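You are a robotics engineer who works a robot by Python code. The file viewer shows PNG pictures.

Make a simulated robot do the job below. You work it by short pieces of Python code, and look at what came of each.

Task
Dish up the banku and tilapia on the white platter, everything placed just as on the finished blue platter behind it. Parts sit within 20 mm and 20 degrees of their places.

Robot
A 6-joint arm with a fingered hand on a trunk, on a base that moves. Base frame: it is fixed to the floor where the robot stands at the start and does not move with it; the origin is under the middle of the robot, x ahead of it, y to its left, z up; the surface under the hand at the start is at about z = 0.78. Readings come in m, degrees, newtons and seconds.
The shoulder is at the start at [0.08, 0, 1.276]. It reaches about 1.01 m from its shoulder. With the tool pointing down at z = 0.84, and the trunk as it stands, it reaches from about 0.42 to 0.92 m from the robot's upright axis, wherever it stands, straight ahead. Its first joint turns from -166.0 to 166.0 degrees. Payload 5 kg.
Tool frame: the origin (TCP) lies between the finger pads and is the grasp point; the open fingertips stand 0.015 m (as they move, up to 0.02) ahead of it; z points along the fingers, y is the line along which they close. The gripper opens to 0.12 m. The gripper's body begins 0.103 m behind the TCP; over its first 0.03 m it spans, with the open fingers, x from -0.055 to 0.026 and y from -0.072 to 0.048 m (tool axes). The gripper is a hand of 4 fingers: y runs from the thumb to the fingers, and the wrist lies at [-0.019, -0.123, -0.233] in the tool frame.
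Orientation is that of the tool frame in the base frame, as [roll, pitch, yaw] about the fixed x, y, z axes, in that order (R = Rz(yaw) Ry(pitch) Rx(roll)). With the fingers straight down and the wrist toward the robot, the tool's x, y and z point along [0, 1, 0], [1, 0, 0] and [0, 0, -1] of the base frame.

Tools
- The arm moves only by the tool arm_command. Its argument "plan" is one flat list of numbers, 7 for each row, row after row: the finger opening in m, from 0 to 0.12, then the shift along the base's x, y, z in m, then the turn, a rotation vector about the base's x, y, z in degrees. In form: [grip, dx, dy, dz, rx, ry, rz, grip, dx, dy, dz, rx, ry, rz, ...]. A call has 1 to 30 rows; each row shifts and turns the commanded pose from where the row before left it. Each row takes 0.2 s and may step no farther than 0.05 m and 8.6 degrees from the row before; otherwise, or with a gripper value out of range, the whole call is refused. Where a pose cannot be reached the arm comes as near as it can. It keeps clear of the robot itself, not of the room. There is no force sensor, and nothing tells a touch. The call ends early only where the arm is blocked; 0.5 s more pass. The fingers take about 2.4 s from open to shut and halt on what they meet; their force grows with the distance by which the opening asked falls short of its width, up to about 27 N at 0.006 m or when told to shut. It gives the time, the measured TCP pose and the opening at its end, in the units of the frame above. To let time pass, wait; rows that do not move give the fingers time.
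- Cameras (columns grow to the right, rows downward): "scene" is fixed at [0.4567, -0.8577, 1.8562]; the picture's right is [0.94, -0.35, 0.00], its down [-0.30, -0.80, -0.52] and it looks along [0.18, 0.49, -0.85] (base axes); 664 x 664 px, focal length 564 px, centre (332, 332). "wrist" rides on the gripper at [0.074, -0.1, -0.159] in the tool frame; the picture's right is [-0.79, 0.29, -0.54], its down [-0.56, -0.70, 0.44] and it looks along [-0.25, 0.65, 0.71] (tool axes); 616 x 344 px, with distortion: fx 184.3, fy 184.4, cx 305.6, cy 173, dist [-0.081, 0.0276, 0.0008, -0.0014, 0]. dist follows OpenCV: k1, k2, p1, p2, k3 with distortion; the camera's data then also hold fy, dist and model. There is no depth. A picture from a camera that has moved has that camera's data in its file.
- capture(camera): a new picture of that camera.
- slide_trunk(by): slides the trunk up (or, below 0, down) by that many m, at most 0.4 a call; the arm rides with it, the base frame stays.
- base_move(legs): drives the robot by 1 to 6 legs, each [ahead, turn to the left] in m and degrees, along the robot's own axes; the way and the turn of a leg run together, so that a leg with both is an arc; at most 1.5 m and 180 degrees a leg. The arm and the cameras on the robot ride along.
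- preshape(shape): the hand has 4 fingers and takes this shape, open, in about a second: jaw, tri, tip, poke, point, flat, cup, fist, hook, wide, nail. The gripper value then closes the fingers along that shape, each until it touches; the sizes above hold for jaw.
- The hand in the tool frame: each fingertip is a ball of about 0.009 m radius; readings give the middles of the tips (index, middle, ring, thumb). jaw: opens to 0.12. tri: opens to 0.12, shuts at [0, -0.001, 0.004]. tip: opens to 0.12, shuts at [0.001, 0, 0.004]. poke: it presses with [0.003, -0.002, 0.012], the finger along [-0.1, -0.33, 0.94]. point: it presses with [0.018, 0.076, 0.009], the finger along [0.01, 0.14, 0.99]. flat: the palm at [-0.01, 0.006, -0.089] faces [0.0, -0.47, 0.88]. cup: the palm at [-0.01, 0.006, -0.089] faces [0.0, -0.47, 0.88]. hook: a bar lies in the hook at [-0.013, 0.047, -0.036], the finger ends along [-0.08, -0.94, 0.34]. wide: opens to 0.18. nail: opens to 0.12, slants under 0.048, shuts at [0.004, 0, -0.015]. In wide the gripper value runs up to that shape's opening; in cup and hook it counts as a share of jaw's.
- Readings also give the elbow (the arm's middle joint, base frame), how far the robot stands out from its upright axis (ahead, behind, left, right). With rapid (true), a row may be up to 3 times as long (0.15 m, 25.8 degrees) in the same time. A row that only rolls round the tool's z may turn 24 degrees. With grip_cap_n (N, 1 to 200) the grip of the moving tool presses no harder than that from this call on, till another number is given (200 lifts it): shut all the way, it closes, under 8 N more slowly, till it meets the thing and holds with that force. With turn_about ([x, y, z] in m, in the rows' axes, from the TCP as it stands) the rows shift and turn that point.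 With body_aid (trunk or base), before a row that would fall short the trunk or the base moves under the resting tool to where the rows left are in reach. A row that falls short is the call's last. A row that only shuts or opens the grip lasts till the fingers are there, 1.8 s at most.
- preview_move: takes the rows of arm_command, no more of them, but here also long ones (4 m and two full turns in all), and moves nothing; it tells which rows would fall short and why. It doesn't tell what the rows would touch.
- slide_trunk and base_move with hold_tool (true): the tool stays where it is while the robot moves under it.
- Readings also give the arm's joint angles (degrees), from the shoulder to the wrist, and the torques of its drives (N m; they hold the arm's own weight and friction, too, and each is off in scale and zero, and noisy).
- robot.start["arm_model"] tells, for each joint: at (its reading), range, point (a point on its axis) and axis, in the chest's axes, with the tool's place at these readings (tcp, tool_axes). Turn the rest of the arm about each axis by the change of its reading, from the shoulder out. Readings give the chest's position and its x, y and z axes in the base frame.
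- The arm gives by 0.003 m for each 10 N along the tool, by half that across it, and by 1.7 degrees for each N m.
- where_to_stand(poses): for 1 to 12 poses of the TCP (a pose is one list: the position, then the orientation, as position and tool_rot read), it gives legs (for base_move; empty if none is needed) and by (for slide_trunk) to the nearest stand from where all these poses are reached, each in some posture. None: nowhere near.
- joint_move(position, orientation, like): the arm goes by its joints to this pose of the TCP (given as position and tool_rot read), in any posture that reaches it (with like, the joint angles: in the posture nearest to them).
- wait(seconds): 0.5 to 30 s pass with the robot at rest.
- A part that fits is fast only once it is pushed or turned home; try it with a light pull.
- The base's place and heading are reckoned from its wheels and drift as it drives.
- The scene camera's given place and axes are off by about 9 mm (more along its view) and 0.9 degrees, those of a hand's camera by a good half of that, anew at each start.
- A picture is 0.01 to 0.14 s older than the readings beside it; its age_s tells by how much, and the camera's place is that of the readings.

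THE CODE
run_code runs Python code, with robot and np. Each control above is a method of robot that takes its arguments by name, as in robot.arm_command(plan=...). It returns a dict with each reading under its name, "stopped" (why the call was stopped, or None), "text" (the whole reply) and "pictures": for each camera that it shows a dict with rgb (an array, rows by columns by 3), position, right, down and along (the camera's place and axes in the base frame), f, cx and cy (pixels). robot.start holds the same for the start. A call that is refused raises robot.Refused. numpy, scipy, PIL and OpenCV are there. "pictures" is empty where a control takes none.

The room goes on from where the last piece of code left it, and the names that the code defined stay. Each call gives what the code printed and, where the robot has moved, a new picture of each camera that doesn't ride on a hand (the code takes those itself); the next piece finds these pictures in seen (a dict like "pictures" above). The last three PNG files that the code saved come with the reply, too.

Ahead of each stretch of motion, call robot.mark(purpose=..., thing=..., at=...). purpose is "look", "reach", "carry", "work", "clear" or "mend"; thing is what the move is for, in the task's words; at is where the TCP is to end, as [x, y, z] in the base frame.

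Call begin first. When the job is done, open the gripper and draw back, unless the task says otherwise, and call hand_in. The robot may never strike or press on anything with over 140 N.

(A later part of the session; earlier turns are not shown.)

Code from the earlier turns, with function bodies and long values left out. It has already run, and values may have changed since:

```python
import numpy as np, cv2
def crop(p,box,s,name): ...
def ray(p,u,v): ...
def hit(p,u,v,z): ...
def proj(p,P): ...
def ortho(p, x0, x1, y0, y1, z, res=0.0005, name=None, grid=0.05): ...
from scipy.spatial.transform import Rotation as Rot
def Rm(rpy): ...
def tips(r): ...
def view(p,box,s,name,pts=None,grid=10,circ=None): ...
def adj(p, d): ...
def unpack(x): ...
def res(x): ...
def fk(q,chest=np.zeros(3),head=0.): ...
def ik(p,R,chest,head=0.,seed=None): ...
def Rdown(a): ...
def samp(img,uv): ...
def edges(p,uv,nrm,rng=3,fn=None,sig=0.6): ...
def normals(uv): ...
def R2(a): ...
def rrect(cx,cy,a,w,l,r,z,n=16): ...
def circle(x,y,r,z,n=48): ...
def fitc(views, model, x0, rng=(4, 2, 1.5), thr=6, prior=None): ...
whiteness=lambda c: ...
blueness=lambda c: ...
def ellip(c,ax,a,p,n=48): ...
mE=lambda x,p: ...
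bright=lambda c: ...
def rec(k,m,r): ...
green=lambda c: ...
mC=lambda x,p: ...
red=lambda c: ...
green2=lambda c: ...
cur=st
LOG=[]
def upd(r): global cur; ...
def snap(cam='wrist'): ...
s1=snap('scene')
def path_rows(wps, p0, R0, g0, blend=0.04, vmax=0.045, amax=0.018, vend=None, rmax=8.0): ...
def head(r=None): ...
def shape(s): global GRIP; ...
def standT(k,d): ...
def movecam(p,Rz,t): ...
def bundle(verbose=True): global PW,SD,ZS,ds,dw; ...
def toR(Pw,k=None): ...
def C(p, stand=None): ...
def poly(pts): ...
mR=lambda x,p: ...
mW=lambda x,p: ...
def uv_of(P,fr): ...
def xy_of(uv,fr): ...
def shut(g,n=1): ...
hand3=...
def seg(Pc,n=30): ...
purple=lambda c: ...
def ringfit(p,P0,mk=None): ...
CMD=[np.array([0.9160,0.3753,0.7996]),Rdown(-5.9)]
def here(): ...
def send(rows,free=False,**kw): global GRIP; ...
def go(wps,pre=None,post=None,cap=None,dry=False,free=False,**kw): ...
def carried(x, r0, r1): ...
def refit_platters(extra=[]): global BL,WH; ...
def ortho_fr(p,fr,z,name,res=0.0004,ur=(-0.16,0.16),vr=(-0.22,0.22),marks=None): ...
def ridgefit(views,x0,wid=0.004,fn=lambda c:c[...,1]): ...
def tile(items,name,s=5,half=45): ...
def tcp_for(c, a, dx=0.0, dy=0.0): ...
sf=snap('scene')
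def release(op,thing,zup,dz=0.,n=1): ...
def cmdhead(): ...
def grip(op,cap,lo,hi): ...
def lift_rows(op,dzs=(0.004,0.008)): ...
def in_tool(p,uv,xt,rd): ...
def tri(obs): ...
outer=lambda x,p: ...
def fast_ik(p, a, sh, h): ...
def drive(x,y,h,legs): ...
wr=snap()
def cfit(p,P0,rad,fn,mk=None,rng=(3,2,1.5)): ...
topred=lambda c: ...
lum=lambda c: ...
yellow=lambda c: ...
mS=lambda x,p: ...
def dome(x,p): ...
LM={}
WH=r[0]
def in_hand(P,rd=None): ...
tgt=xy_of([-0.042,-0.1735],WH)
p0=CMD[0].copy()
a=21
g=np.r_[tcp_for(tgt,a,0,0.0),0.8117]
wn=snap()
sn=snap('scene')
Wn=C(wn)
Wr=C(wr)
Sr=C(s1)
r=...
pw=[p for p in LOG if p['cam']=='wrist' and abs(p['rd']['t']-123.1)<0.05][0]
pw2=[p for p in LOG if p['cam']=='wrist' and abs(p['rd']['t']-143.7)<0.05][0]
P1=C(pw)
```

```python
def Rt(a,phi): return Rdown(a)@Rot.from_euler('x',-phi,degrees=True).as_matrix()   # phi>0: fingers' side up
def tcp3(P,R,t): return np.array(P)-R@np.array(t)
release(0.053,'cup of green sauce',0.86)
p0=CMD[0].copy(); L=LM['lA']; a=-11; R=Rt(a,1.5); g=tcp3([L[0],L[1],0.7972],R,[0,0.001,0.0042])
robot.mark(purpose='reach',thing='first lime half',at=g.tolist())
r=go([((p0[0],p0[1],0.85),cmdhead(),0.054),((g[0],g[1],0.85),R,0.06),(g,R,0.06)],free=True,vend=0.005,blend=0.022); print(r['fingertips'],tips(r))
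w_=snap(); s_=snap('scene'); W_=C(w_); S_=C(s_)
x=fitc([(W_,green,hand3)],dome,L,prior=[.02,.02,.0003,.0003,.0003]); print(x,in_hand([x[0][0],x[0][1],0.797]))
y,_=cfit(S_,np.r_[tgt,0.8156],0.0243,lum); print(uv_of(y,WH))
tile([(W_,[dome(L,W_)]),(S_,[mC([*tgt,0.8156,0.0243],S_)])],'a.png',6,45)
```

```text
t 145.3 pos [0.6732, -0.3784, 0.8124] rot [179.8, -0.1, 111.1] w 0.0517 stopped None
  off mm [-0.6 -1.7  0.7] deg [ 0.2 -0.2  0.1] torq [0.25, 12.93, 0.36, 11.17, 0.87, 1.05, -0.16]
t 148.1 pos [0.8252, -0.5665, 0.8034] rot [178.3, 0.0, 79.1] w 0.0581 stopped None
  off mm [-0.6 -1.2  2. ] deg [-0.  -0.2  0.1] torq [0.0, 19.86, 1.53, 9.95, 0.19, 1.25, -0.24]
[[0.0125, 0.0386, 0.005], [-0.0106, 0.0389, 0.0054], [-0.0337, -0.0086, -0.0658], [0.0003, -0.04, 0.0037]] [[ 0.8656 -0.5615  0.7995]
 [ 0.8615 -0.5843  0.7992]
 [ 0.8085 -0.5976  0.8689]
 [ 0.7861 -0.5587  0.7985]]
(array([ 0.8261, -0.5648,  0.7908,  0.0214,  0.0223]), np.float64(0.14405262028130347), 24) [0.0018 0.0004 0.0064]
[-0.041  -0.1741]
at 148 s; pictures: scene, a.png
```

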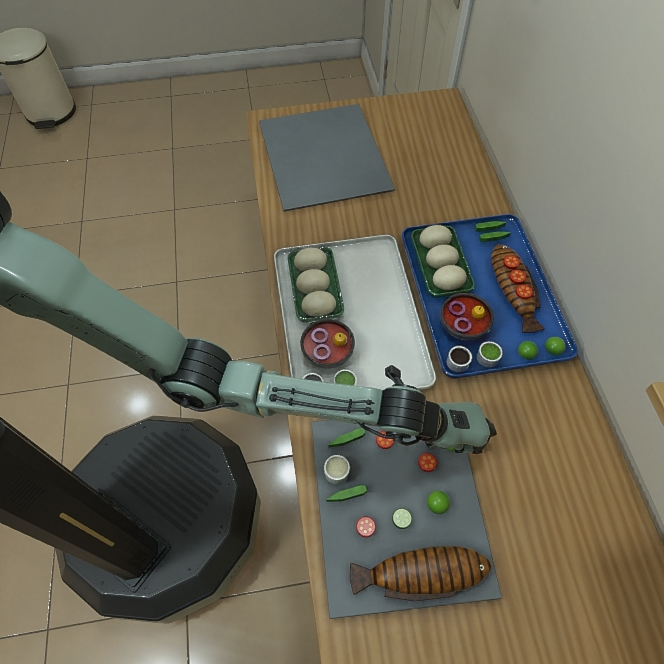

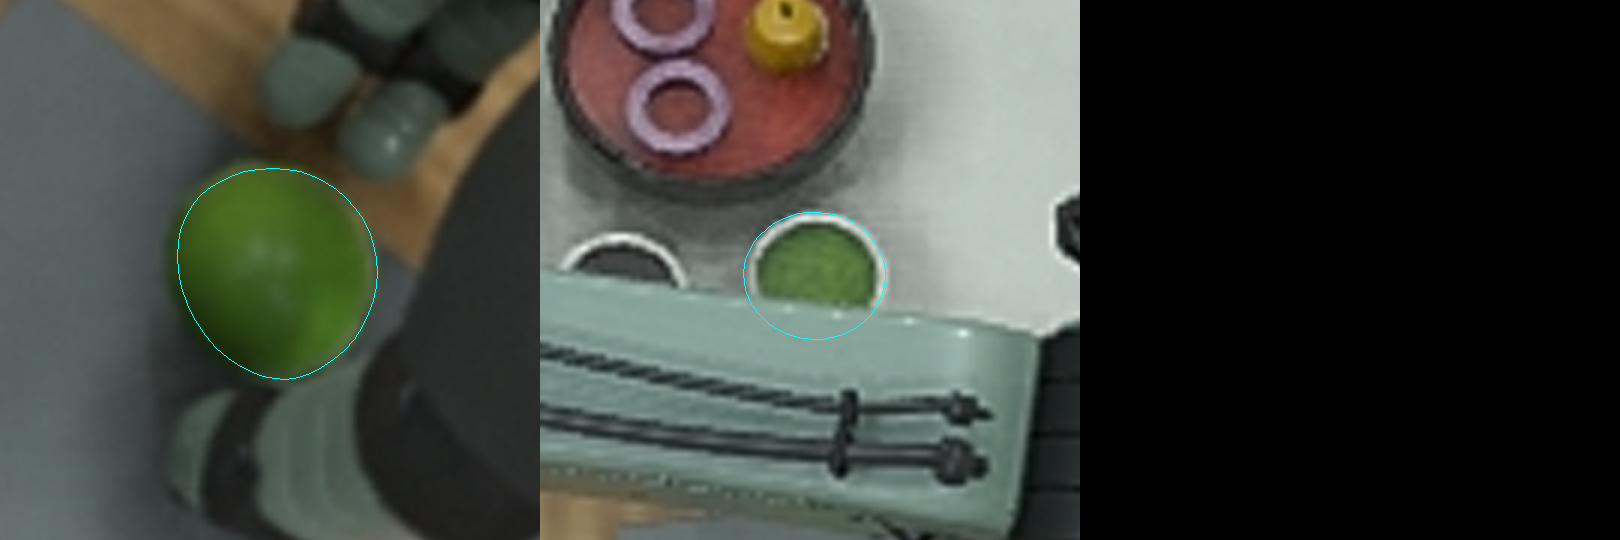

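```python
R=Rt(a,-0.5); rv=np.degrees(Rot.from_matrix(R@CMD[1].T).as_rotvec())
r=send([[0.052,0.0002,0.0008,-0.0008,*rv],[0.02,0,0,0,0,0,0]],grip_cap_n=4); print(r['fingertips'],tips(r)); assert 0.028<r['width']<0.046
wl=snap(); Wl=C(wl)
tgt=xy_of([0.107,-0.172],WH)
robot.mark(purpose='carry',thing='first lime half',at=[tgt[0],tgt[1],0.805])
r=send(lift_rows(0.02,(0.005,0.008,0.008,0.008))); print(r['fingertips'])
wm=snap(); Wm=C(wm)
x=fitc([(Wl,green,hand3)],dome,x[0],prior=[.02,.02,.0003,.0003,.0003]); print(x); Lh=x[0]
p1=carried(np.r_[Lh[:3],0],wl['rd'],cur); p1=np.r_[p1[:3],Lh[3:]]
tile([(Wl,[dome(Lh,Wl)]),(Wm,[dome(p1,Wm)])],'a.png',6,40)
```

```text
t 150.0 pos [0.8268, -0.5656, 0.8034] rot [-179.6, 0.0, 79.1] w 0.0424 stopped None
  off mm [ 1.  -0.8  2.2] deg [-0.  -0.1  0.1] torq [0.05, 20.38, 1.31, 11.02, 0.35, 0.89, -0.27]
[[0.0112, 0.0286, 0.0044], [-0.0112, 0.0282, 0.0047], [-0.0329, -0.0067, -0.074], [-0.0002, -0.0281, 0.002]] [[ 0.857  -0.56    0.7988]
 [ 0.8523 -0.5819  0.7985]
 [ 0.8145 -0.5967  0.8774]
 [ 0.7992 -0.5605  0.8016]]
t 151.3 pos [0.8263, -0.5649, 0.8297] rot [-179.6, -0.1, 79.1] w 0.0247 stopped None
  off mm [ 0.5 -0.1 -0.5] deg [ 0.1 -0.1  0.1] torq [0.1, 23.81, 1.43, 11.45, 0.5, 1.33, -0.12]
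[[0.0114, 0.0212, 0.0048], [-0.0121, 0.0215, 0.005], [-0.0334, -0.0078, -0.0659], [0.0005, -0.0216, 0.0034]]
(array([ 0.8259, -0.5663,  0.7908,  0.0215,  0.0223]), np.float64(0.16480150076492098), 22)
at 151 s; pictures: scene, a.png
```

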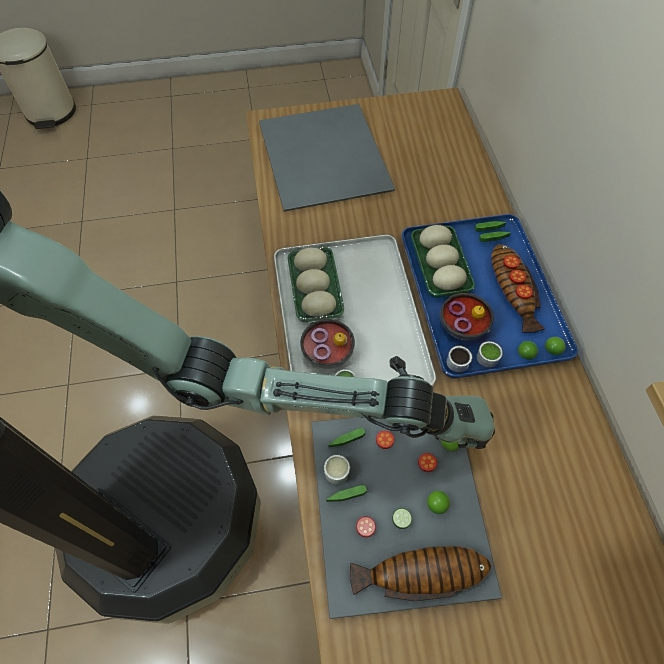

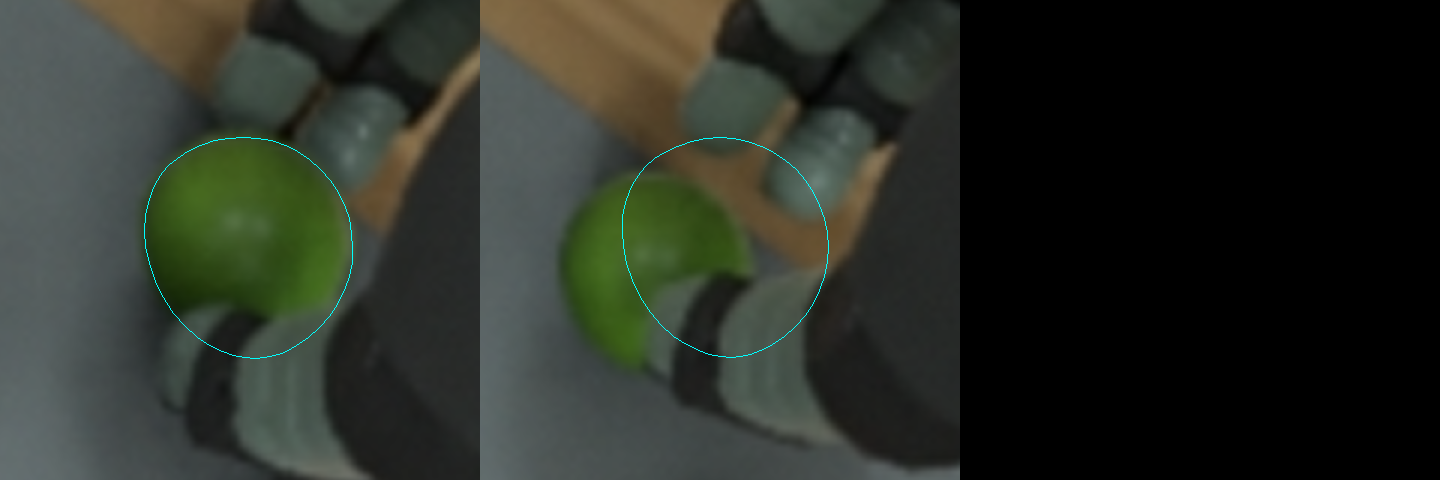

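```python
x=fitc([(Wm,green,lambda uv:(uv[:,1]<214)|(uv[:,0]<296))],dome,Lh,rng=(4,2,1.5),prior=[.02,.02,.0003,.0003,.0003]); print(x); L=x[0]
a=-11; g=np.r_[tcp_for(L,a,0.003,-0.0008),0.7803]
robot.mark(purpose='mend',thing='first lime half',at=g.tolist())
shape('nail')
r=go([((g[0],g[1],0.812),a,0.048)],vmax=0.003,post=shut(0.048)); print(r['fingertips'])
w_=snap(); W_=C(w_)
x=fitc([(W_,green,lambda uv:(uv[:,1]<218)|(uv[:,0]<296))],dome,L,rng=(4,2,1.5),prior=[.02,.02,.0003,.0003,.0003]); print(x,in_hand([x[0][0],x[0][1],0.79]))
view(W_,(250,140,380,290),6,'a.png',proj(W_,tips(cur)[[0,3]]),circ=[dome(L,W_)],grid=0)
```

```text
(array([ 0.8271, -0.5653,  0.7907,  0.021 ,  0.0222]), np.float64(0.11528066220889137), 39)
t 152.2 pos [0.8264, -0.5649, 0.8297] rot [-179.6, -0.1, 79.1] w 0.1114 stopped None
[[0.0011, 0.0663, 0.0039], [-0.0112, -0.0048, -0.0507], [-0.033, -0.0084, -0.0649], [0.0001, -0.0676, 0.0028]]
t 154.3 pos [0.8283, -0.5688, 0.8129] rot [179.8, -0.1, 79.2] w 0.052 stopped None
  off mm [ 1.  -0.4  0.9] deg [ 0.1 -0.2  0.2] torq [-0.48, 22.16, 0.6, 12.32, 0.45, 1.34, -0.19]
[[0.0021, 0.0339, -0.0118], [-0.0122, -0.0038, -0.0559], [-0.033, -0.0084, -0.0649], [0.0011, -0.035, -0.0142]]
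(array([ 0.8278, -0.5649,  0.7907,  0.0209,  0.0222]), np.float64(0.18366698103595258), 41) [ 0.0037 -0.0013  0.0229]
at 154 s; pictures: scene, a.png
```

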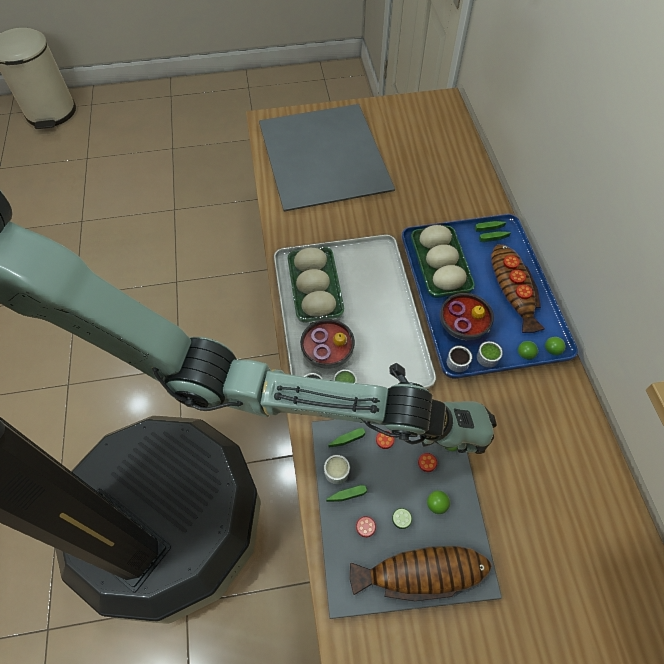

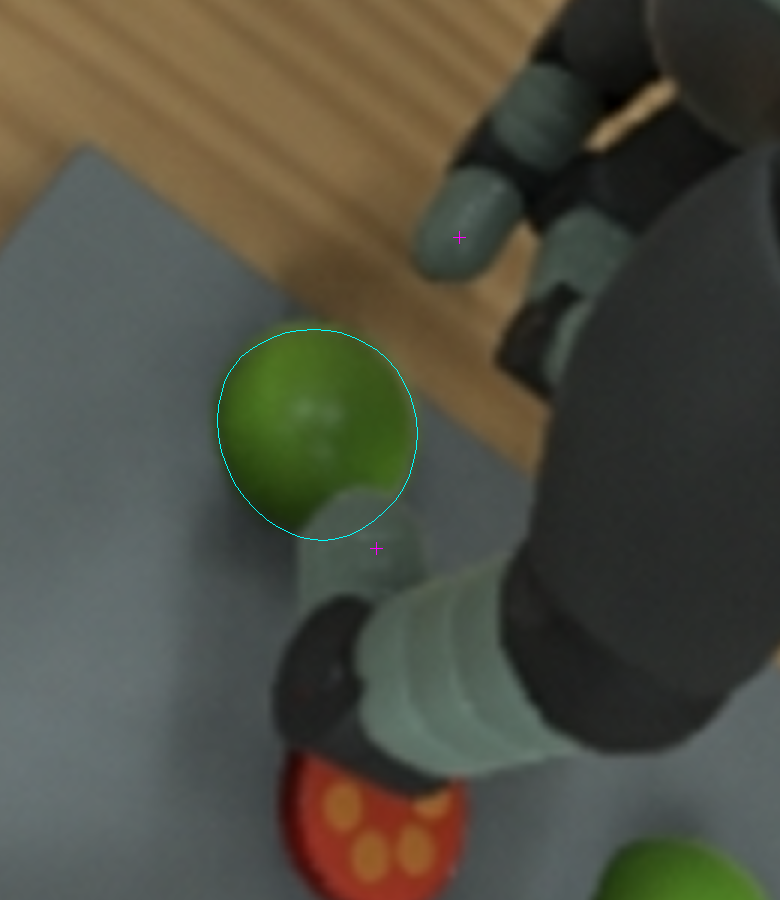

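```python
g=np.r_[CMD[0][:2]+[-0.0003,0.0008],0.7812]
r=go([(g,a,0.048)],vmax=0.015,amax=0.008,vend=0.003); print(r['fingertips'],tips(r)[[0,3]])
r=send(shut(0.0)+shut(0.0,2),grip_cap_n=5); print(r['fingertips'],tips(r)[[0,3]])
wl=snap(); Wl=C(wl); assert 0.028<r['width']<0.046
robot.mark(purpose='carry',thing='first lime half',at=[tgt[0],tgt[1],0.79])
r=send(lift_rows(0.0,(0.008,0.008,0.008,0.008))); print(r['fingertips'])
wm=snap(); Wm=C(wm)
x=fitc([(Wl,green,lambda uv:(uv[:,1]<212)&(uv[:,0]<318)|(uv[:,0]<300))],dome,x[0],prior=[.02,.02,.0003,.0003,.0003]); print(x); Lh=x[0]; print(in_hand([Lh[0],Lh[1],0.7868],wl['rd']))
p1=carried(np.r_[Lh[:3],0],wl['rd'],cur); p1=np.r_[p1[:3],Lh[3:]]
tile([(Wl,[dome(Lh,Wl)]),(Wm,[dome(p1,Wm)])],'a.png',6,45)
```

```text
t 155.7 pos [0.827, -0.5676, 0.782] rot [179.9, -0.1, 79.2] w 0.0482 stopped None
  off mm [-0.   0.   0.8] deg [ 0.1 -0.1  0.2] torq [-0.43, 23.29, 0.4, 10.82, 0.35, 1.41, -0.2]
[[0.0018, 0.0335, -0.0151], [-0.0122, -0.005, -0.0554], [-0.0333, -0.0079, -0.0656], [0.0033, -0.0342, -0.0163]] [[ 0.8602 -0.5721  0.7972]
 [ 0.794  -0.558   0.7982]]
t 156.8 pos [0.827, -0.5676, 0.7817] rot [179.9, -0.1, 79.2] w 0.0436 stopped None
  off mm [-0.   0.   0.5] deg [ 0.1 -0.1  0.2] torq [0.79, 22.99, 0.69, 11.23, 0.35, 1.24, -0.16]
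[[0.0023, 0.0325, -0.015], [-0.0122, -0.005, -0.0554], [-0.0333, -0.0079, -0.0656], [0.0028, -0.0265, -0.0168]] [[ 0.8593 -0.5715  0.7968]
 [ 0.8015 -0.5599  0.7985]]
t 158.1 pos [0.8273, -0.5677, 0.8118] rot [179.8, -0.1, 79.2] w 0.0331 stopped None
  off mm [ 0.3 -0.1 -1.4] deg [ 0.1 -0.2  0.2] torq [-0.79, 23.62, 0.77, 11.9, 0.49, 1.27, -0.32]
[[0.0028, 0.0252, -0.0155], [-0.0125, -0.0041, -0.0545], [-0.0333, -0.0079, -0.0656], [0.0027, -0.0247, -0.0164]]
(array([ 0.8285, -0.5659,  0.7908,  0.0213,  0.0223]), np.float64(0.1942262981317453), 22)
[ 0.002   0.0012 -0.0051]
at 158 s; pictures: scene, a.png
```

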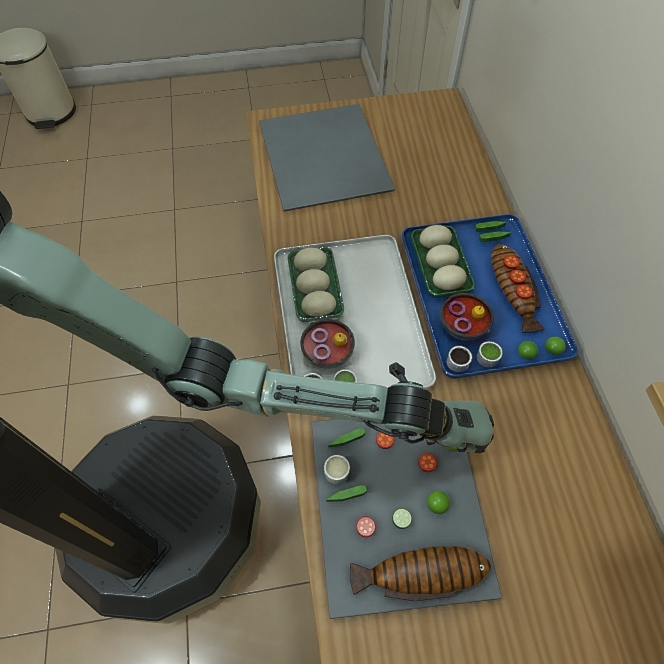

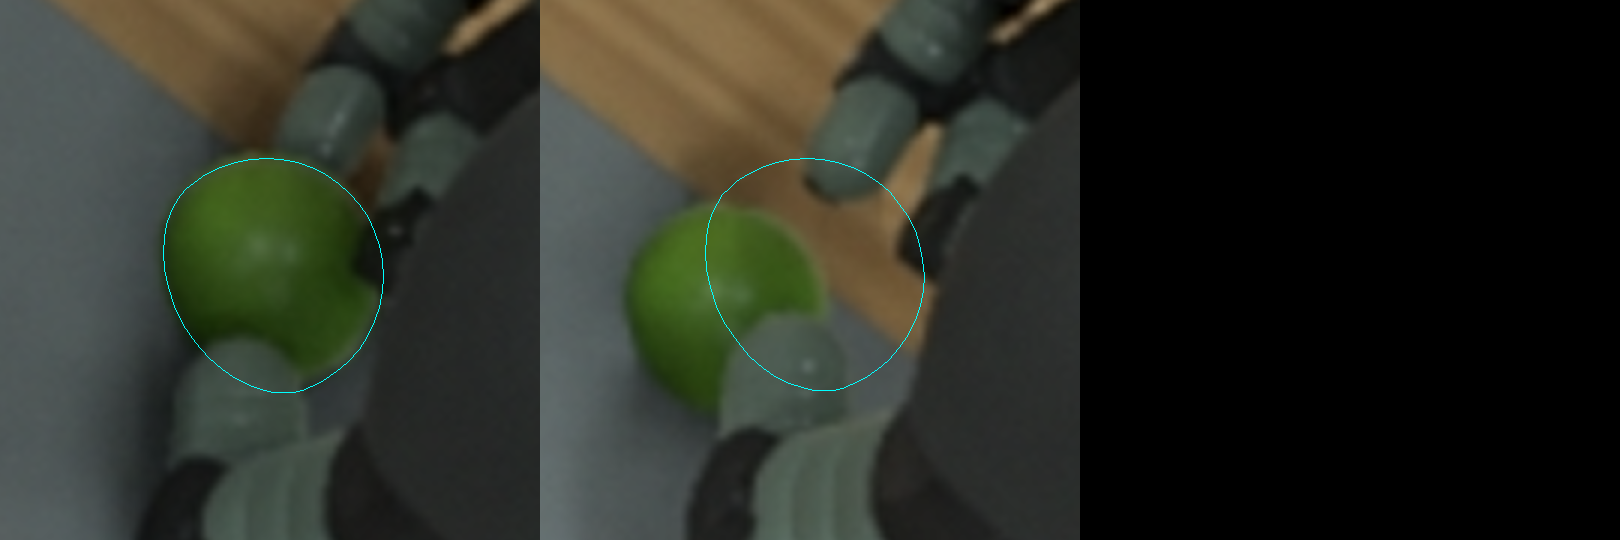

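```python
x=fitc([(Wm,green,lambda uv:(uv[:,1]<212)|(uv[:,0]<296))],dome,Lh,rng=(4,2,1.5),prior=[.02,.02,.0003,.0003,.0003]); print(x); L=x[0].copy()
L[:2]+=CMD[0][:2]-np.array(cur['position'][:2])
a=-86; g=np.r_[tcp_for(L,a,0.003,-0.0005),0.7808]
robot.mark(purpose='mend',thing='first lime half',at=g.tolist())
r=go([((g[0],g[1],0.815),a,0.048),((g[0],g[1],0.80),a,0.048)],free=True,blend=0.01); print(r['fingertips'],r['joint angles'])
w_=snap(); W_=C(w_)
x=fitc([(W_,green,lambda uv:(uv[:,1]<215)&(uv[:,0]<318)|(uv[:,0]<296))],dome,L,rng=(4,2,1.5),prior=[.02,.02,.0003,.0003,.0003]); print(x,in_hand([x[0][0],x[0][1],0.79]))
view(W_,(250,140,380,290),6,'a.png',proj(W_,tips(cur)[[0,3]]),circ=[dome(L,W_)],grid=0)
```

```text
(array([ 0.8312, -0.5662,  0.7908,  0.0213,  0.0223]), np.float64(0.17802292557521945), 37)
t 161.2 pos [0.8279, -0.5655, 0.8008] rot [179.6, 0.0, 4.1] w 0.0477 stopped None
  off mm [-0.   1.3  0.8] deg [-0.4 -0.   0.1] torq [-0.57, 24.95, 1.0, 10.54, -1.28, 0.63, -0.21]
[[0.0028, 0.0335, -0.0156], [-0.0125, -0.0041, -0.0545], [-0.0328, -0.0078, -0.0651], [0.003, -0.0343, -0.0158]] [53.6, 42.3, 0.0, 48.8, -34.8, -77.1, 70.7]
(array([ 0.8308, -0.5657,  0.7908,  0.0214,  0.0223]), np.float64(0.09138879818084979), 26) [0.0029 0.0003 0.0108]
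at 161 s; pictures: scene, a.png
```

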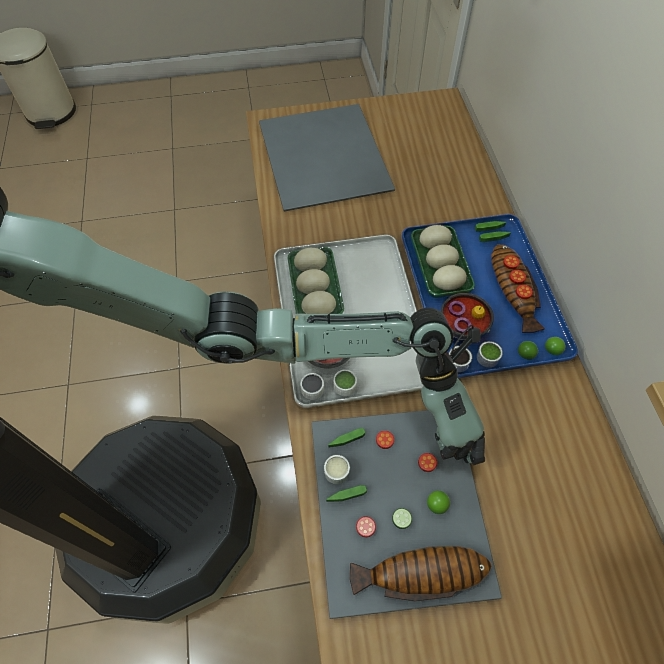

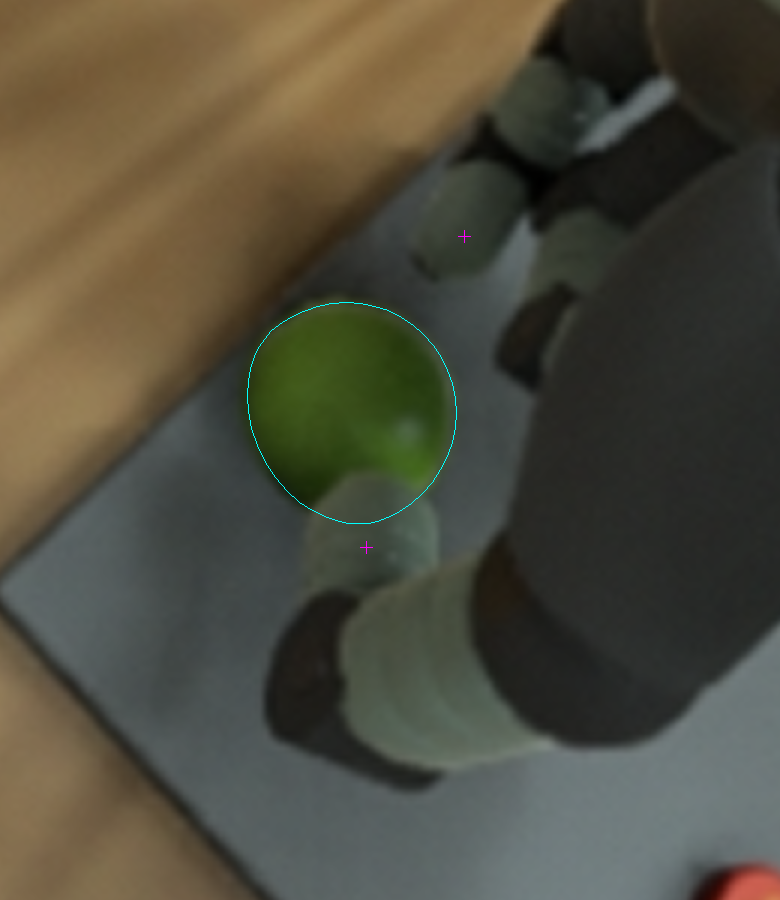

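```python
def settle(op,cap,n=5,tries=3):
    r=send(shut(op)+shut(op,n),grip_cap_n=cap); print(r['fingertips'])
    return r
g=np.r_[CMD[0][:2],0.7806]
r=go([(g,a,0.048)],vmax=0.012,amax=0.008,vend=0.003); print(r['fingertips'],tips(r)[[0,3]])
r=settle(0.0,5,8); print(tips(r)[[0,3]])
wl=snap(); Wl=C(wl)
x=fitc([(Wl,green,lambda uv:(uv[:,1]<212)&(uv[:,0]<318)|(uv[:,0]<300))],dome,x[0],prior=[.02,.02,.0003,.0003,.0003]); print(x); Lh=x[0]; print(in_hand([Lh[0],Lh[1],0.7868],wl['rd']))
view(Wl,(250,140,380,290),6,'a.png',proj(Wl,tips(cur)[[0,3]]),circ=[dome(Lh,Wl)],grid=0)
```

```text
t 162.6 pos [0.829, -0.567, 0.7826] rot [179.5, -0.1, 4.2] w 0.0483 stopped None
  off mm [ 1.1 -0.6  2. ] deg [-0.5 -0.1  0.2] torq [-0.36, 23.3, 0.57, 9.0, -1.01, 0.49, -0.24]
[[0.002, 0.0327, -0.0156], [-0.0125, -0.0041, -0.0545], [-0.0328, -0.0078, -0.0651], [0.003, -0.0343, -0.0158]] [[ 0.8334 -0.5993  0.7985]
 [ 0.8294 -0.5324  0.7981]]
t 164.5 pos [0.829, -0.567, 0.7824] rot [179.5, -0.1, 4.2] w 0.0362 stopped None
  off mm [ 1.1 -0.6  1.8] deg [-0.5 -0.1  0.2] torq [-0.18, 23.15, 1.36, 9.22, -0.91, 0.38, -0.32]
[[0.0036, 0.0269, -0.0146], [-0.011, -0.003, -0.0679], [-0.0331, -0.0069, -0.074], [0.0026, -0.0276, -0.0163]]
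[[ 0.8345 -0.5934  0.7972]
 [ 0.8295 -0.5391  0.7985]]
(array([ 0.8308, -0.5653,  0.7908,  0.0214,  0.0223]), np.float64(0.11202245911030427), 21)
[ 0.002  -0.0016 -0.0044]
at 165 s; pictures: scene, a.png
```

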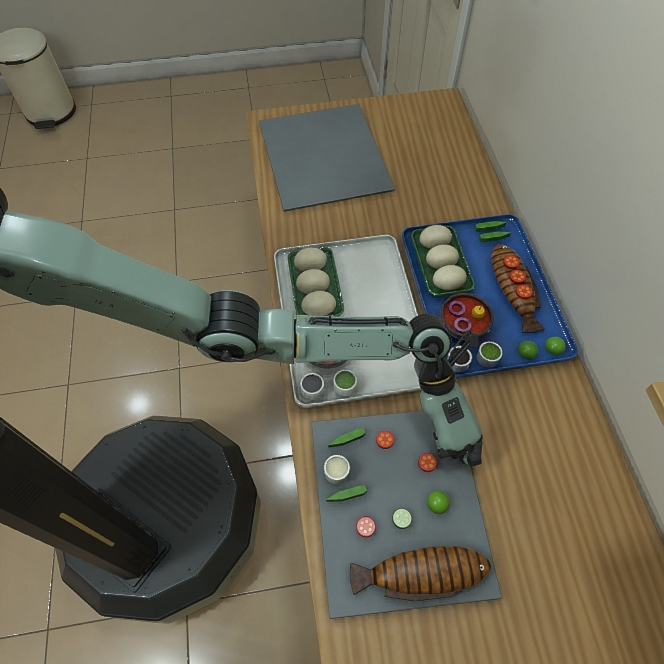

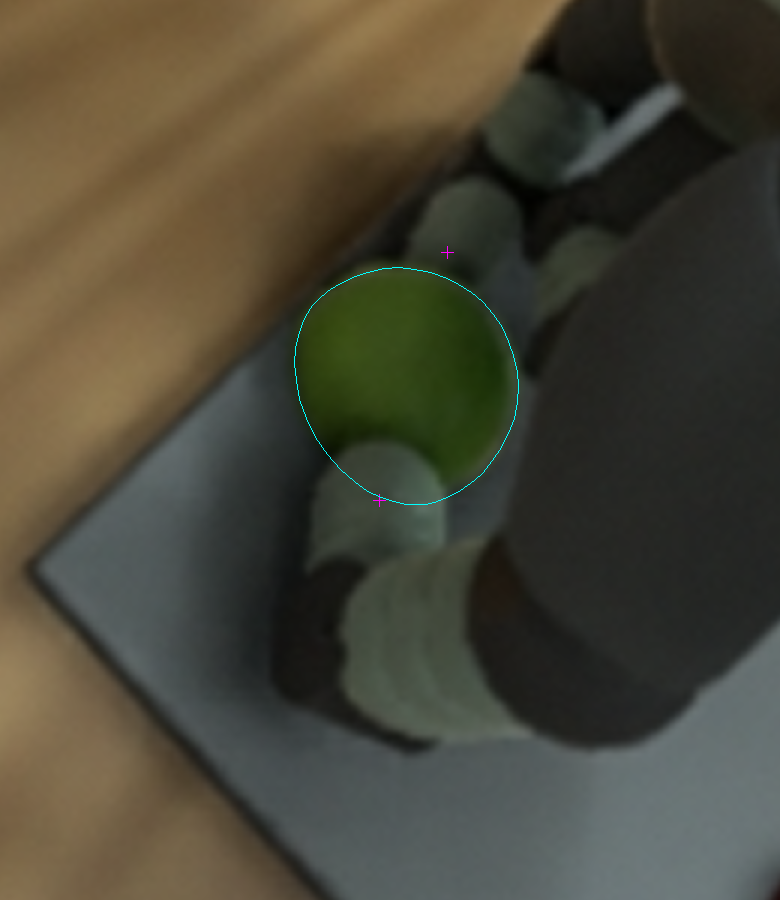

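```python
robot.mark(purpose='carry',thing='first lime half',at=[tgt[0],tgt[1],0.79])
r=send(shut(0.0,3)+lift_rows(0.0,(0.004,0.008,0.008,0.008))); print(r['fingertips'])
wm=snap(); sm=snap('scene'); Wm=C(wm)
p1=carried(np.r_[Lh[:3],0],wl['rd'],cur); p1=np.r_[p1[:3],Lh[3:]]
tile([(Wl,[dome(Lh,Wl)]),(Wm,[dome(p1,Wm)])],'a.png',6,45)
```

```text
t 166.4 pos [0.8284, -0.5679, 0.8079] rot [179.8, 0.0, 4.1] w 0.0358 stopped None
  off mm [ 0.5 -1.5 -0.7] deg [-0.2 -0.   0.1] torq [-0.72, 25.22, 0.53, 10.85, -1.33, 0.74, -0.23]
[[0.0036, 0.0269, -0.0146], [-0.011, -0.003, -0.0679], [-0.0331, -0.0069, -0.074], [0.0026, -0.0276, -0.0163]]
at 166 s; pictures: scene, a.png
```

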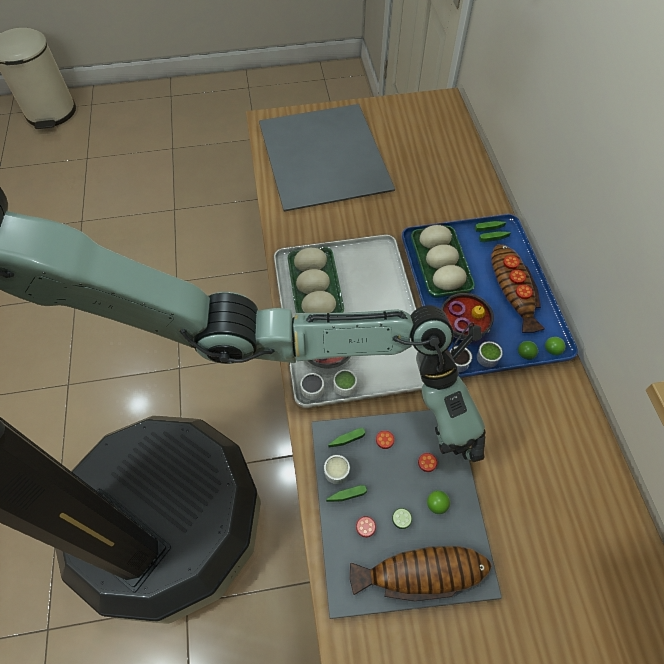

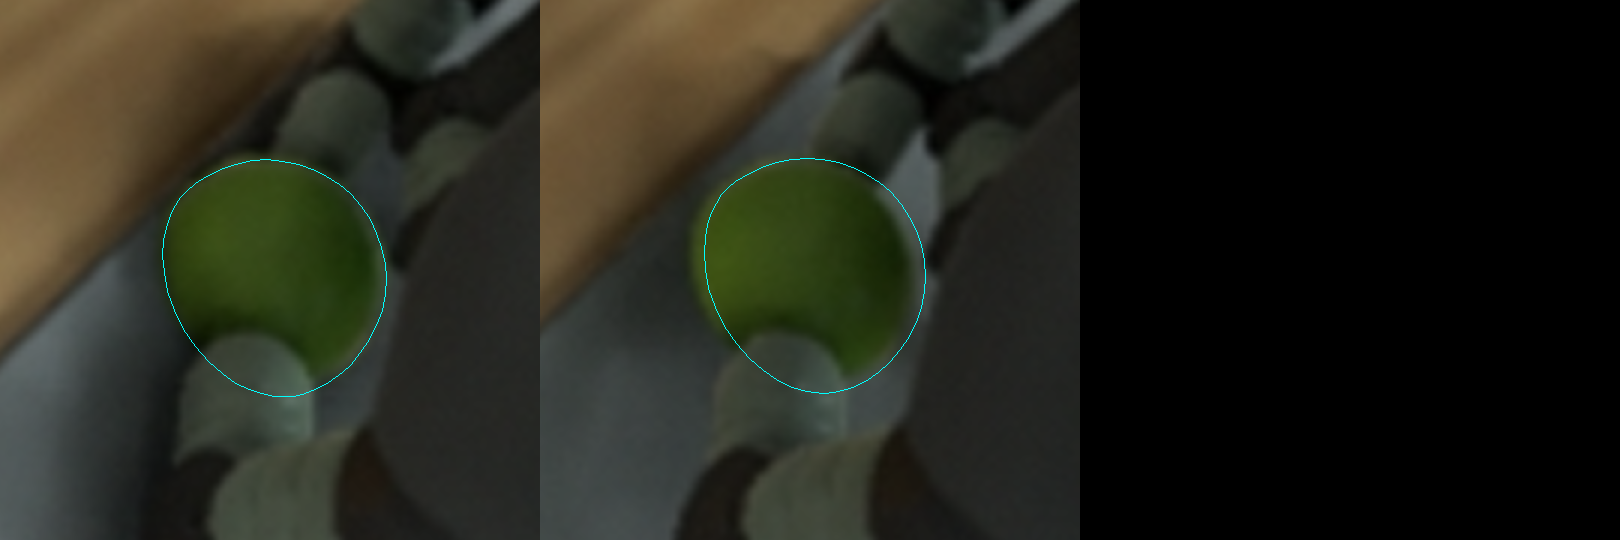

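```python
tgt=xy_of([0.108,-0.1715],WH); p0=CMD[0].copy(); R=Rt(-84,10); g=tcp3([*tgt,0.7915],R,[0.0035,-0.0005,-0.004])
robot.mark(purpose='carry',thing='first lime half',at=g.tolist())
r=go([((p0[0],p0[1],0.828),cmdhead(),0),((g[0],g[1],0.828),R,0),(g,R,0)],vmax=0.03,amax=0.01,vend=0.003,blend=0.02); print(r['fingertips'],r['joint angles'],tips(r)[[0,3]])
wn=snap(); sn=snap('scene'); Wn=C(wn); Sn=C(sn)
view(Wn,(180,100,430,344),4,'a.png',circ=[mW(WH,Wn),dome([*tgt,0.795,0.021,0.022],Wn)],grid=0)
```

```text
t 169.4 pos [0.8194, -0.4072, 0.7897] rot [170.2, 0.0, 5.8] w 0.0358 stopped None
  off mm [ 1.3 -2.2  2. ] deg [ 0.2  0.  -0.2] torq [-0.15, 22.04, 0.52, 10.31, -1.64, 0.48, -0.24]
[[0.0036, 0.0269, -0.0146], [-0.011, -0.003, -0.0679], [-0.0334, -0.0065, -0.0758], [0.0026, -0.0276, -0.0163]] [35.8, 32.3, 0.0, 60.8, -46.4, -87.1, 82.9] [[ 0.8254 -0.4307  0.8087]
 [ 0.819  -0.3771  0.8011]]
Traceback (most recent call last):
  File "code73", line 6, in <module>
    view(Wn,(180,100,430,344),4,'a.png',circ=[mW(WH,Wn),dome([*tgt,0.795,0.021,0.022],Wn)],grid=0)
    ~~~~^^^^^^^^^^^^^^^^^^^^^^^^^^^^^^^^^^^^^^^^^^^^^^^^^^^^^^^^^^^^^^^^^^^^^^^^^^^^^^^^^^^^^^^^^^
  File "code3", line 22, in view
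    cv2.polylines(im,[np.array([f(*q) for q in c],np.int32)],True,(0,255,255),1)
                      ~~~~~~~~^^^^^^^^^^^^^^^^^^^^^^^^^^^^^
OverflowError: Python integer 349964039884 out of bounds for int32
at 169 s; pictures: scene
```

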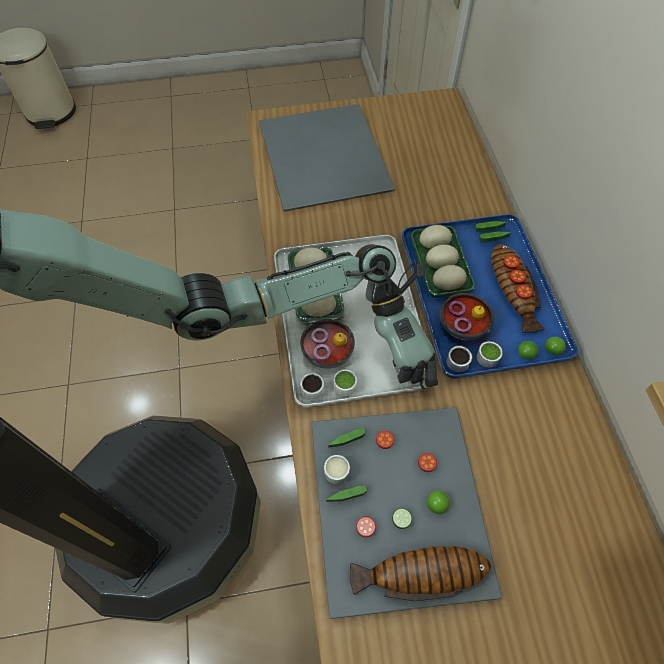

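```python
def vis(p,P):
    uv=proj(p,P); q=(np.array(P)-p['position'])@p['along']
    return uv[(q>0.03)&(abs(uv[:,0]-300)<400)&(abs(uv[:,1]-170)<300)]
def wl_(p): return vis(p,rrect(*WH[:5],0.025,WH[5])[0])
view(Wn,(180,100,430,344),4,'a.png',circ=[wl_(Wn),dome([*tgt,0.795,0.021,0.022],Wn)],grid=0)
```

```text
at 169 s; pictures: a.png
```

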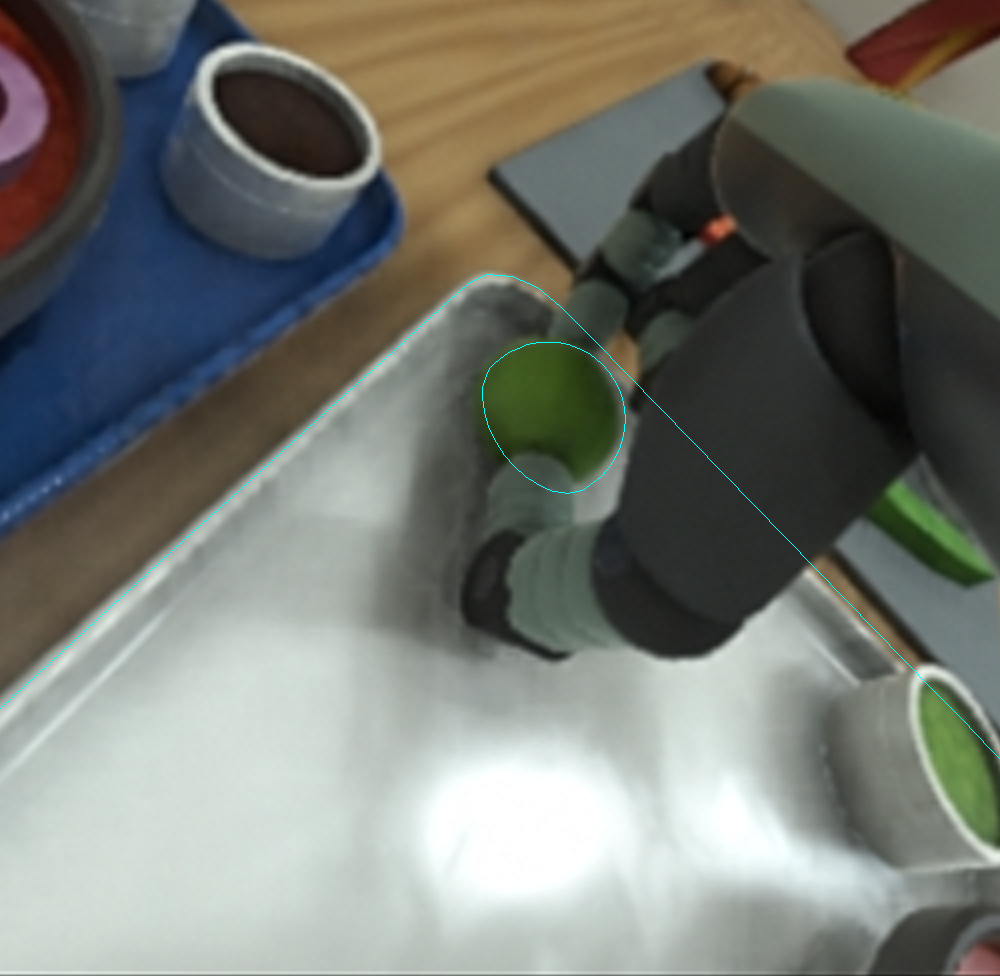

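```python
robot.mark(purpose='clear',thing='first lime half',at=[float(CMD[0][0]),float(CMD[0][1]),0.835])
r=send([[0.047,0,0,0.001,0,0,0]]+shut(0.047))
p0=CMD[0].copy(); R0=CMD[1].copy(); L=LM['lB']; a=-52; g=np.r_[tcp_for(L,a,0.003,-0.0005),0.806]
robot.mark(purpose='reach',thing='second lime half',at=[g[0],g[1],0.781])
r=go([((p0[0],p0[1],0.838),R0,0.047),((g[0],g[1],0.838),a,0.048),(g,a,0.048)],free=True,blend=0.02,vend=0.008); print(r['fingertips'])
w_=snap(); s_=snap('scene'); W_=C(w_); S_=C(s_)
lmask=lambda uv:(uv[:,1]<215)&(uv[:,0]<318)|(uv[:,0]<296)
x=fitc([(W_,green,lmask)],dome,L,rng=(4,2,1.5),prior=[.02,.02,.0003,.0003,.0003]); print(x,in_hand([x[0][0],x[0][1],0.79]))
y=fitc([(S_,green,None)],dome,[*tgt,0.788,0.0205,0.0222],rng=(4,2,1.5),prior=[.02,.02,.0003,.0003,.0003]); print(y,uv_of(y[0],WH))
tile([(W_,[dome(L,W_)]),(S_,[dome(y[0],S_),wl_(S_)[:1]])],'a.png',6,45) if False else tile([(W_,[dome(L,W_)]),(S_,[dome(y[0],S_)])],'a.png',6,45)
```

```text
t 170.3 pos [0.8192, -0.4072, 0.7899] rot [170.2, 0.0, 5.8] w 0.0395 stopped None
  off mm [ 1.1 -2.2  1.2] deg [ 0.2  0.  -0.2] torq [0.23, 21.43, 0.86, 10.11, -1.64, 0.33, -0.18]
t 173.2 pos [0.7483, -0.667, 0.8049] rot [179.9, 0.1, 38.0] w 0.0473 stopped None
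  off mm [ 0.7  0.2 -1.1] deg [-0.1  0.   0. ] torq [0.24, 22.06, 1.17, 10.82, -0.46, 1.58, -0.17]
[[0.0019, 0.0333, -0.0143], [-0.0125, -0.0044, -0.055], [-0.0328, -0.0084, -0.065], [0.0019, -0.0345, -0.0159]]
(array([ 0.7491, -0.6642,  0.7914,  0.0211,  0.0223]), np.float64(0.13977072245010158), 30) [ 0.0024 -0.0018  0.0149]
(array([ 0.8221, -0.4032,  0.788 ,  0.0196,  0.0222]), np.float64(0.2009602038651253), 53) [ 0.1086 -0.1712]
at 173 s; pictures: scene, a.png
```

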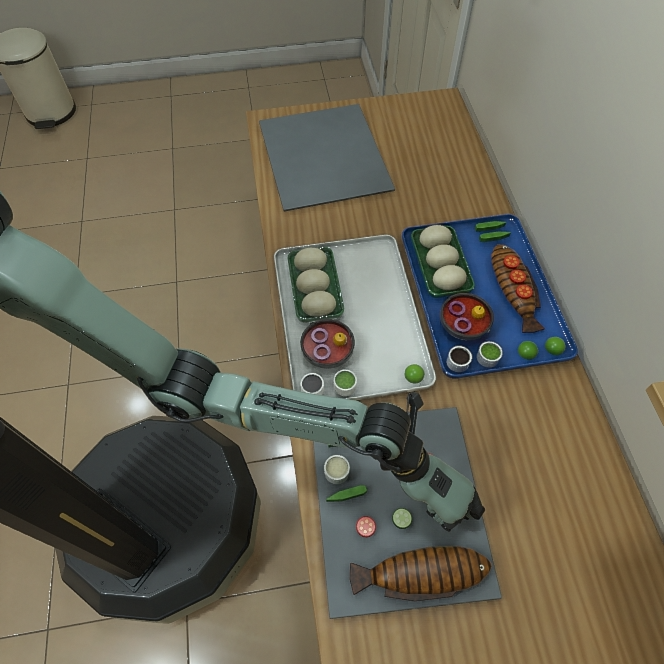

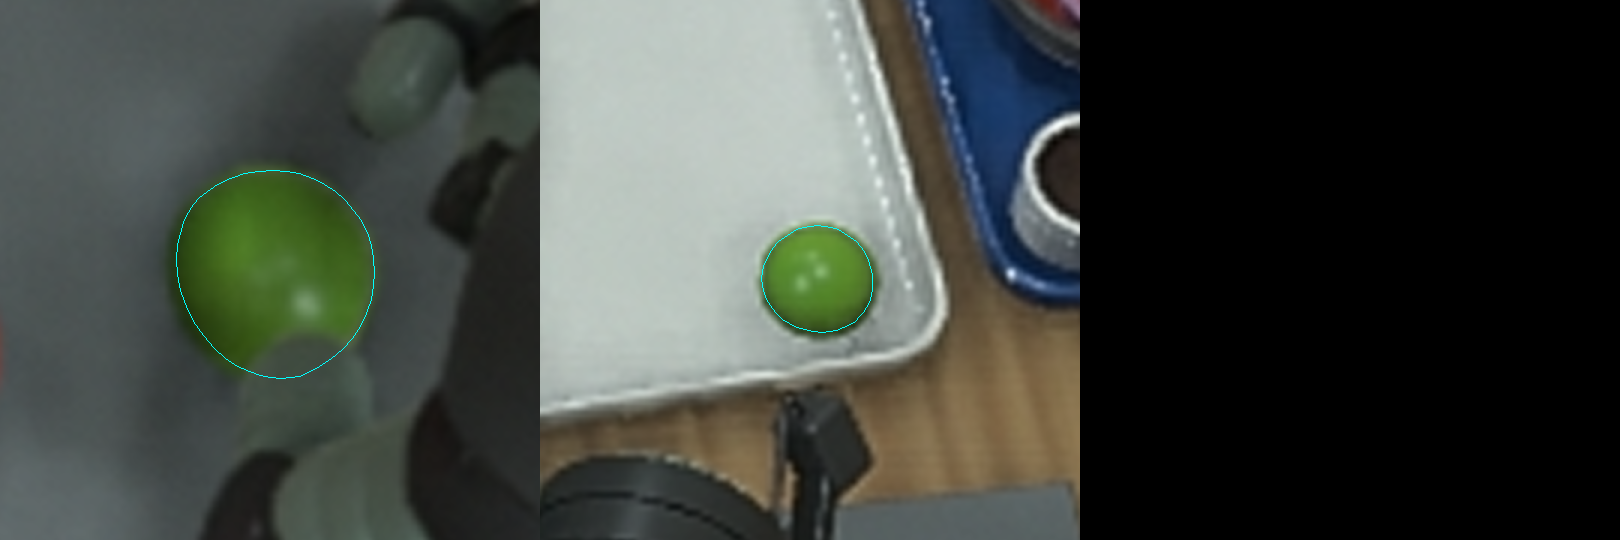

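```python
def corr(h,want):
    # shift that brings a thing seen at h (tool frame) to want
    return CMD[1][:2,:2]@(np.array(h[:2])-np.array(want))
h=in_hand([x[0][0],x[0][1],0.79]); g=np.r_[CMD[0][:2]+0.8*corr(h,(0.003,-0.0006)),0.7806]
robot.mark(purpose='reach',thing='second lime half',at=g.tolist())
r=go([(g,a,0.048)],vmax=0.012,amax=0.008,vend=0.003,post=shut(0.0,11),cap=5); print(r['fingertips'],tips(r)[[0,3]])
wl=snap(); Wl=C(wl); assert 0.031<r['width']<0.039
tgt=xy_of([0.047,-0.1715],WH)
robot.mark(purpose='carry',thing='second lime half',at=[tgt[0],tgt[1],0.79])
r=send(lift_rows(0.0,(0.004,0.008,0.008,0.008))); print(r['fingertips'])
wm=snap(); Wm=C(wm)
x=fitc([(Wl,green,lambda uv:(uv[:,1]<212)&(uv[:,0]<318)|(uv[:,0]<300))],dome,x[0],prior=[.02,.02,.0003,.0003,.0003]); Lh=x[0]; print(in_hand([Lh[0],Lh[1],0.7868],wl['rd']))
p1=carried(np.r_[Lh[:3],0],wl['rd'],cur); p1=np.r_[p1[:3],Lh[3:]]
tile([(Wl,[dome(Lh,Wl)]),(Wm,[dome(p1,Wm)])],'a.png',6,45)
```

```text
t 177.3 pos [0.7473, -0.6668, 0.7823] rot [179.8, 0.0, 38.0] w 0.0358 stopped None
  off mm [ 0.5 -0.1  1.7] deg [-0.2 -0.1  0. ] torq [-0.41, 20.1, 1.08, 10.79, -0.24, 1.06, -0.26]
[[0.0038, 0.0261, -0.0156], [-0.0114, -0.0035, -0.0673], [-0.0332, -0.0058, -0.0758], [0.0026, -0.0284, -0.0163]] [[ 0.7663 -0.685   0.798 ]
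 [ 0.7318 -0.6428  0.7985]]
t 178.5 pos [0.7457, -0.666, 0.8096] rot [179.8, 0.1, 38.0] w 0.0354 stopped None
  off mm [-1.1  0.7  1. ] deg [-0.2 -0.   0. ] torq [0.02, 22.83, 1.49, 11.23, -0.31, 1.37, -0.25]
[[0.0033, 0.0268, -0.0147], [-0.0114, -0.0035, -0.0673], [-0.0332, -0.0058, -0.0758], [0.0026, -0.0284, -0.0163]]
[ 0.0033 -0.002  -0.0045]
at 179 s; pictures: scene, a.png
```

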